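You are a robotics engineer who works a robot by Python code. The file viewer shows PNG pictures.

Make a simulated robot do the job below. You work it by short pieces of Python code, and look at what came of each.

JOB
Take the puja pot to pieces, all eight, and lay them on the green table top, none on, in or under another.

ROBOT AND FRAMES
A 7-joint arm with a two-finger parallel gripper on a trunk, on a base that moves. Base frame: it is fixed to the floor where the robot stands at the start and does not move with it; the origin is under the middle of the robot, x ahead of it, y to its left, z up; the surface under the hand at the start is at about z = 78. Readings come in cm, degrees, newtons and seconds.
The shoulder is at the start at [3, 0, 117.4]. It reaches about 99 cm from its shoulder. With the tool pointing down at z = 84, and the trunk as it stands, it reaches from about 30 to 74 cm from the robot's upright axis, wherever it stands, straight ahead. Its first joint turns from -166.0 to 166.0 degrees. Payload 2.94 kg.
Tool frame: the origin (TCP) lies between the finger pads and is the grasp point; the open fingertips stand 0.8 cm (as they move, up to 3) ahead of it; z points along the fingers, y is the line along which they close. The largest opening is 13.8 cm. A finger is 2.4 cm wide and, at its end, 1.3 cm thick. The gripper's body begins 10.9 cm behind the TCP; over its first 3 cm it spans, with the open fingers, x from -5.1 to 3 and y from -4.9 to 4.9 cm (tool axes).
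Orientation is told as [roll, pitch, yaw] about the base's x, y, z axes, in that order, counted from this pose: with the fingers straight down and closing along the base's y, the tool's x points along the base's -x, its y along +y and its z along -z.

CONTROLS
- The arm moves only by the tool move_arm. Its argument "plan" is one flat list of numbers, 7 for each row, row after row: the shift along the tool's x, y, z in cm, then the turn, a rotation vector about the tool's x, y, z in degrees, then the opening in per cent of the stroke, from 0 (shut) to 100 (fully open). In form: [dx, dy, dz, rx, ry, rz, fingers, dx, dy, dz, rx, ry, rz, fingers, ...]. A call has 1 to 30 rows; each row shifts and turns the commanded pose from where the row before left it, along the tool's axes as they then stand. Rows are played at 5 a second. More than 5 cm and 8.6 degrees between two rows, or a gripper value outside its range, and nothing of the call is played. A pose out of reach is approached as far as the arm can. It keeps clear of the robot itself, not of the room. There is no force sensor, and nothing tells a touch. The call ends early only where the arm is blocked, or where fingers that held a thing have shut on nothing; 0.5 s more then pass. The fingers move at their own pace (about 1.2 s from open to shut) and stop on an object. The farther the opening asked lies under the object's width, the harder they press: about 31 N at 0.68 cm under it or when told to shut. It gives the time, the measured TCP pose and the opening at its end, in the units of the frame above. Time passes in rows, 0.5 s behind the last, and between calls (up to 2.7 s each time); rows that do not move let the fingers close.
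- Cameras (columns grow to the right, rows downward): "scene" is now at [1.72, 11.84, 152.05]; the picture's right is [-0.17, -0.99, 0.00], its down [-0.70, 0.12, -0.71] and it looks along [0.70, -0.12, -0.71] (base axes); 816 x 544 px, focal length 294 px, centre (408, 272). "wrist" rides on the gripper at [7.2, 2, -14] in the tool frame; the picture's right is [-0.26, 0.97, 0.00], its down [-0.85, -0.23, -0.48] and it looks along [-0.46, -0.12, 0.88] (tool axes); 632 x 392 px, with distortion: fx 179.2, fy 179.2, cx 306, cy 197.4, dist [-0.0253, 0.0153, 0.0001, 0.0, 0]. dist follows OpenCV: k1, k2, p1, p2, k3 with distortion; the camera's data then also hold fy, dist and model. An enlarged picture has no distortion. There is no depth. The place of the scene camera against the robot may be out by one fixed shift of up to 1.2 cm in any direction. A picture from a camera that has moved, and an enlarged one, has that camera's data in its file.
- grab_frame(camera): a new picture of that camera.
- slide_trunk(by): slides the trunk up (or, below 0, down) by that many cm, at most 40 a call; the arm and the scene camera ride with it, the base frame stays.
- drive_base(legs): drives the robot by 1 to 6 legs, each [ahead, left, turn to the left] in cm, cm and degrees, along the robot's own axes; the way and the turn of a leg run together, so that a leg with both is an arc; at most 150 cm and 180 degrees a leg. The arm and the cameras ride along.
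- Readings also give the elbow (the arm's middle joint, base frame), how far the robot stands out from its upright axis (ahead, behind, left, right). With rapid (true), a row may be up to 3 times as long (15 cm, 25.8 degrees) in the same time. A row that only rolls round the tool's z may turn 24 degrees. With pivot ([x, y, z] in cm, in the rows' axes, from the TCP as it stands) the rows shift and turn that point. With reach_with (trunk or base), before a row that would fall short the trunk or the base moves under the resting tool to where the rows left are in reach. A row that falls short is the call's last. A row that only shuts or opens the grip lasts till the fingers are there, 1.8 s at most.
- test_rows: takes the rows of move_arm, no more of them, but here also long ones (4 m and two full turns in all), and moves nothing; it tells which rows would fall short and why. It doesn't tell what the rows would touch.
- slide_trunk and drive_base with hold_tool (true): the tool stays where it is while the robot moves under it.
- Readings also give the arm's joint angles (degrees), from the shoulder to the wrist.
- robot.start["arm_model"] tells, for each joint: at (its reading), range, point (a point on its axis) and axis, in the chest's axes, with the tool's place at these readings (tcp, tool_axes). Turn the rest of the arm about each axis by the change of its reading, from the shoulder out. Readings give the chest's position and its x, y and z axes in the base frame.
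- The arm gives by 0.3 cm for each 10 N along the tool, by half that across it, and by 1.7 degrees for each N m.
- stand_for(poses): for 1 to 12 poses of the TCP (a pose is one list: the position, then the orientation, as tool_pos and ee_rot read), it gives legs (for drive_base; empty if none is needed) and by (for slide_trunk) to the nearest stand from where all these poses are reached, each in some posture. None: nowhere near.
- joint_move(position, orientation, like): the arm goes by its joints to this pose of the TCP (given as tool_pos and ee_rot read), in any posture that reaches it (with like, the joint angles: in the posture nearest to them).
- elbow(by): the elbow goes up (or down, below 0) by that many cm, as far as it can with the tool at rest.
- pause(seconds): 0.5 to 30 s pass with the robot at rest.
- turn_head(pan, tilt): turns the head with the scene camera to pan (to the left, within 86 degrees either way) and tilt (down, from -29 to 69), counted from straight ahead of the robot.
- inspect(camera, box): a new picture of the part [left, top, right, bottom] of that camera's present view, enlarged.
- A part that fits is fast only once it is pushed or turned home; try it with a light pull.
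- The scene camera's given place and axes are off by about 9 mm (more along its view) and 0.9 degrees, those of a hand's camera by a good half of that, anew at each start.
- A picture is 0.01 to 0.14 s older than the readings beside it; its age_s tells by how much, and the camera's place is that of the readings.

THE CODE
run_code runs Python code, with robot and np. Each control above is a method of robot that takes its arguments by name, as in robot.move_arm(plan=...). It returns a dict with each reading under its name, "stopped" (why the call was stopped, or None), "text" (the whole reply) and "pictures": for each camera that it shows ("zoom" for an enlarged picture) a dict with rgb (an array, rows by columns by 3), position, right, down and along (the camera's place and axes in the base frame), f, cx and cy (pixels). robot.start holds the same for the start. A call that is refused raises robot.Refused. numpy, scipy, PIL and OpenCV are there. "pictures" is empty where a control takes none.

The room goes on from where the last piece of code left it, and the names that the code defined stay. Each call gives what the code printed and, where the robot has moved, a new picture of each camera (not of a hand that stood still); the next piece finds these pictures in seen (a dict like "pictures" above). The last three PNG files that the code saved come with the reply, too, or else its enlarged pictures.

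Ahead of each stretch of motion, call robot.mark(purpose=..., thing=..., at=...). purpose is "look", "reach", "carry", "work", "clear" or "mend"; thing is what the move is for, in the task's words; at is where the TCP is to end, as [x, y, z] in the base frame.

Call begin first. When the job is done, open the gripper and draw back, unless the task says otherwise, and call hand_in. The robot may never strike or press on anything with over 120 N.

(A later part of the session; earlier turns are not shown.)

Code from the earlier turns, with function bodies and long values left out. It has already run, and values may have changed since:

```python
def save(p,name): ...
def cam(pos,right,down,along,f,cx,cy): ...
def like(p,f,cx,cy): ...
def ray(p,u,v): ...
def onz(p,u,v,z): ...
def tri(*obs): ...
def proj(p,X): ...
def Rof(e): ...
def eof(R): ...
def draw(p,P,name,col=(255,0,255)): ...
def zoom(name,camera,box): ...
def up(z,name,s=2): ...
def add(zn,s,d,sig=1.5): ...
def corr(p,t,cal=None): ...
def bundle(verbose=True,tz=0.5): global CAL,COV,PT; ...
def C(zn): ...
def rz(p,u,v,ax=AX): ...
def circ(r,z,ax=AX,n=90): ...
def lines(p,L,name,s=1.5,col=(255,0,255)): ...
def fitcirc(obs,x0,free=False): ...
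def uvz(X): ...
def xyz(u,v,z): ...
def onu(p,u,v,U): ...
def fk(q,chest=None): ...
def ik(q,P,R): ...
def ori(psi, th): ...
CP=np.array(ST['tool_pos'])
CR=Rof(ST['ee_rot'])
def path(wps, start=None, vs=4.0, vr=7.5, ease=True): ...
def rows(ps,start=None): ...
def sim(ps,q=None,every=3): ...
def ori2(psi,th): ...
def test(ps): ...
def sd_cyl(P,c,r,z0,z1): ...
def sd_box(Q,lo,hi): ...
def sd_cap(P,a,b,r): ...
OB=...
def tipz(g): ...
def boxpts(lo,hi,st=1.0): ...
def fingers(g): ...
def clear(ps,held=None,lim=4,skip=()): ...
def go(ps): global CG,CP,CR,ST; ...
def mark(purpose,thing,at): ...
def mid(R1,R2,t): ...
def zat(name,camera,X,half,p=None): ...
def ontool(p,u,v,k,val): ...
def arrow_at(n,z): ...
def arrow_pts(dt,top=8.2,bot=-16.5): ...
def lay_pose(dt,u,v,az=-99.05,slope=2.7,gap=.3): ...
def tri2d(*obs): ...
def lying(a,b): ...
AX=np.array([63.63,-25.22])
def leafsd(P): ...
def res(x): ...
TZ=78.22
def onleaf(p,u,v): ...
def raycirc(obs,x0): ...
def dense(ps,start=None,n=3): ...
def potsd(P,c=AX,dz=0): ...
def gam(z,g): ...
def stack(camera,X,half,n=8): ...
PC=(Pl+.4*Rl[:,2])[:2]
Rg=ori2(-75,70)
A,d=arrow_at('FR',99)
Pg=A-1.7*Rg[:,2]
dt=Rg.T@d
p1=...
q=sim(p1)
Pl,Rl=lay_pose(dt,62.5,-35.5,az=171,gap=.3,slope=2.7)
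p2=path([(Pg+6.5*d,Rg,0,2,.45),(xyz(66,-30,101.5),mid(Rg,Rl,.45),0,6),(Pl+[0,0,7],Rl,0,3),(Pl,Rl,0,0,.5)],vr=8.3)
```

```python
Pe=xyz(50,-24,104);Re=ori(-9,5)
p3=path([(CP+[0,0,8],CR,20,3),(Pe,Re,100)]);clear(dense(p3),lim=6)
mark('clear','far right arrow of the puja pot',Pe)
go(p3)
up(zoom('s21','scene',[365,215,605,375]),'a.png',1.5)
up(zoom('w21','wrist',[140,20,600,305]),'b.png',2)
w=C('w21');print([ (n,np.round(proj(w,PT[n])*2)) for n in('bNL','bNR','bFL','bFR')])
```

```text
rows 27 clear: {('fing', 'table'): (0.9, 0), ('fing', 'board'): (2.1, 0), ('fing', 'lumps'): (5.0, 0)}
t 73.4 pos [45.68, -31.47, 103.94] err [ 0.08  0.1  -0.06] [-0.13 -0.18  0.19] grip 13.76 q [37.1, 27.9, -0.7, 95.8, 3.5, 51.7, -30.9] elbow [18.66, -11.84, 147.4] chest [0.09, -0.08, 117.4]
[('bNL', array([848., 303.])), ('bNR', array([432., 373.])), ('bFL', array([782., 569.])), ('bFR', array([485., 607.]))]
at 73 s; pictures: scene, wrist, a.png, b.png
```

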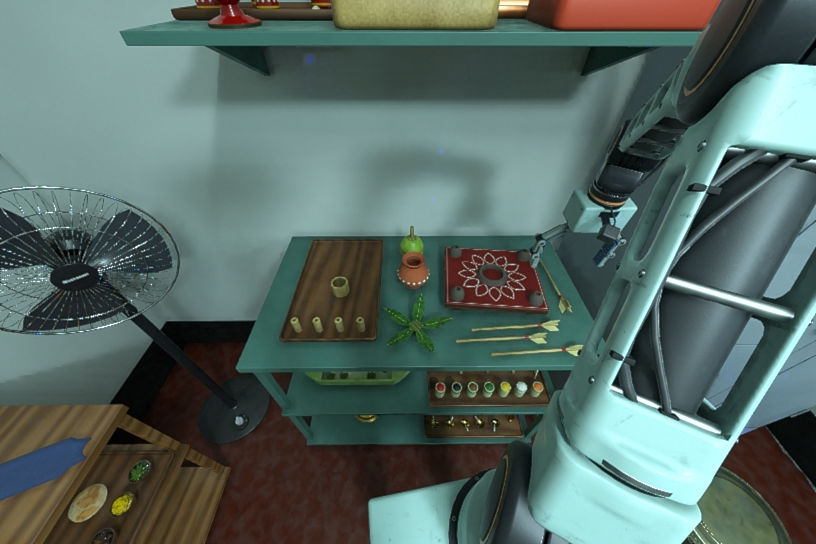

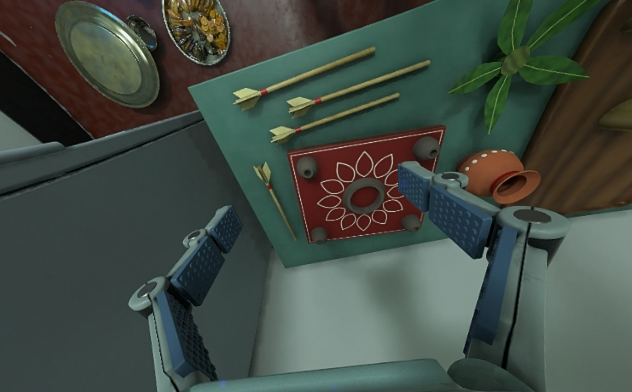

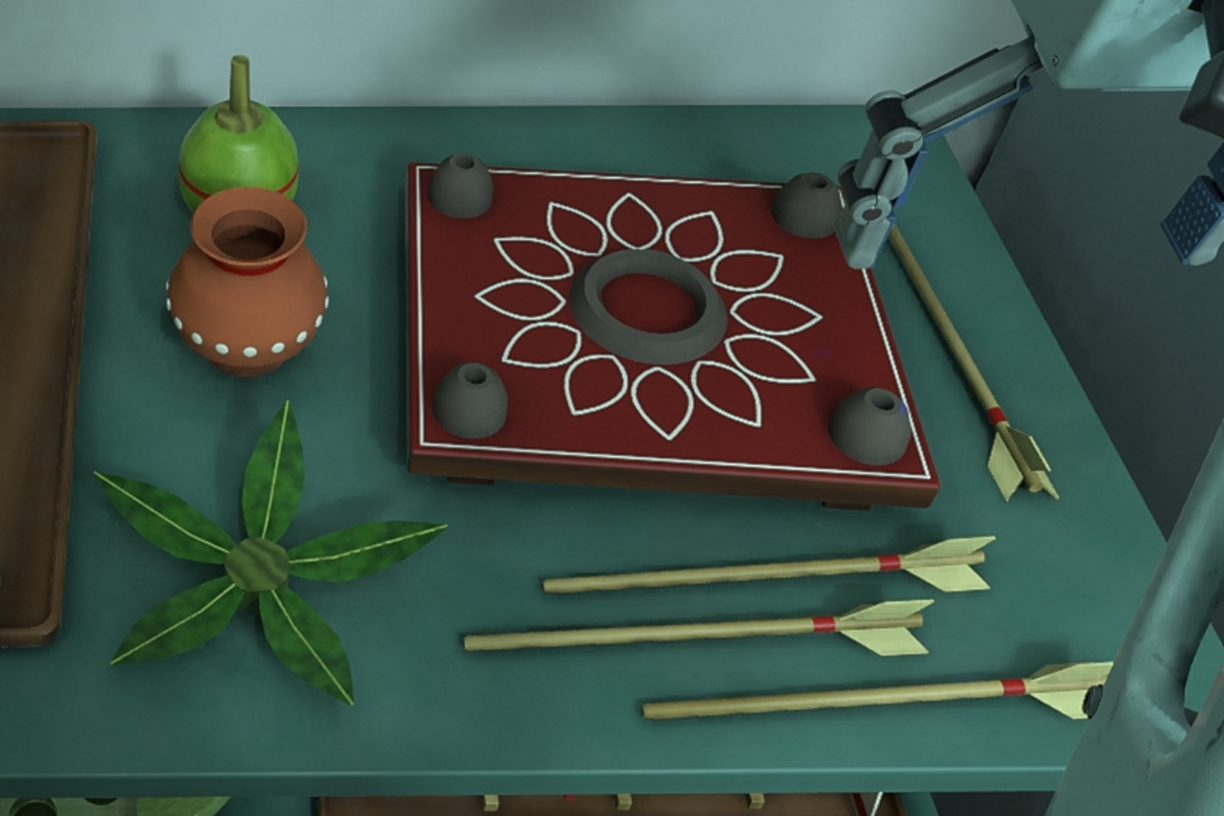

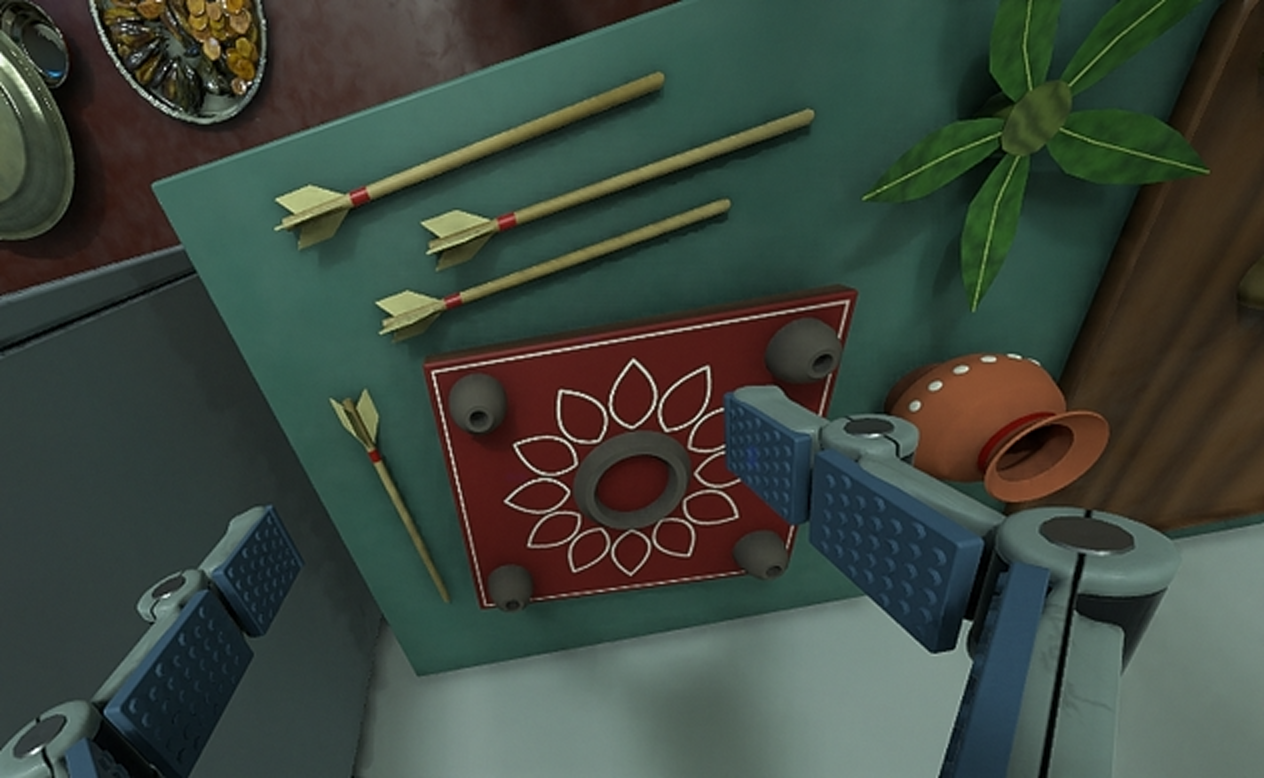

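Request:
hand_in()

```text
Handed in.
```

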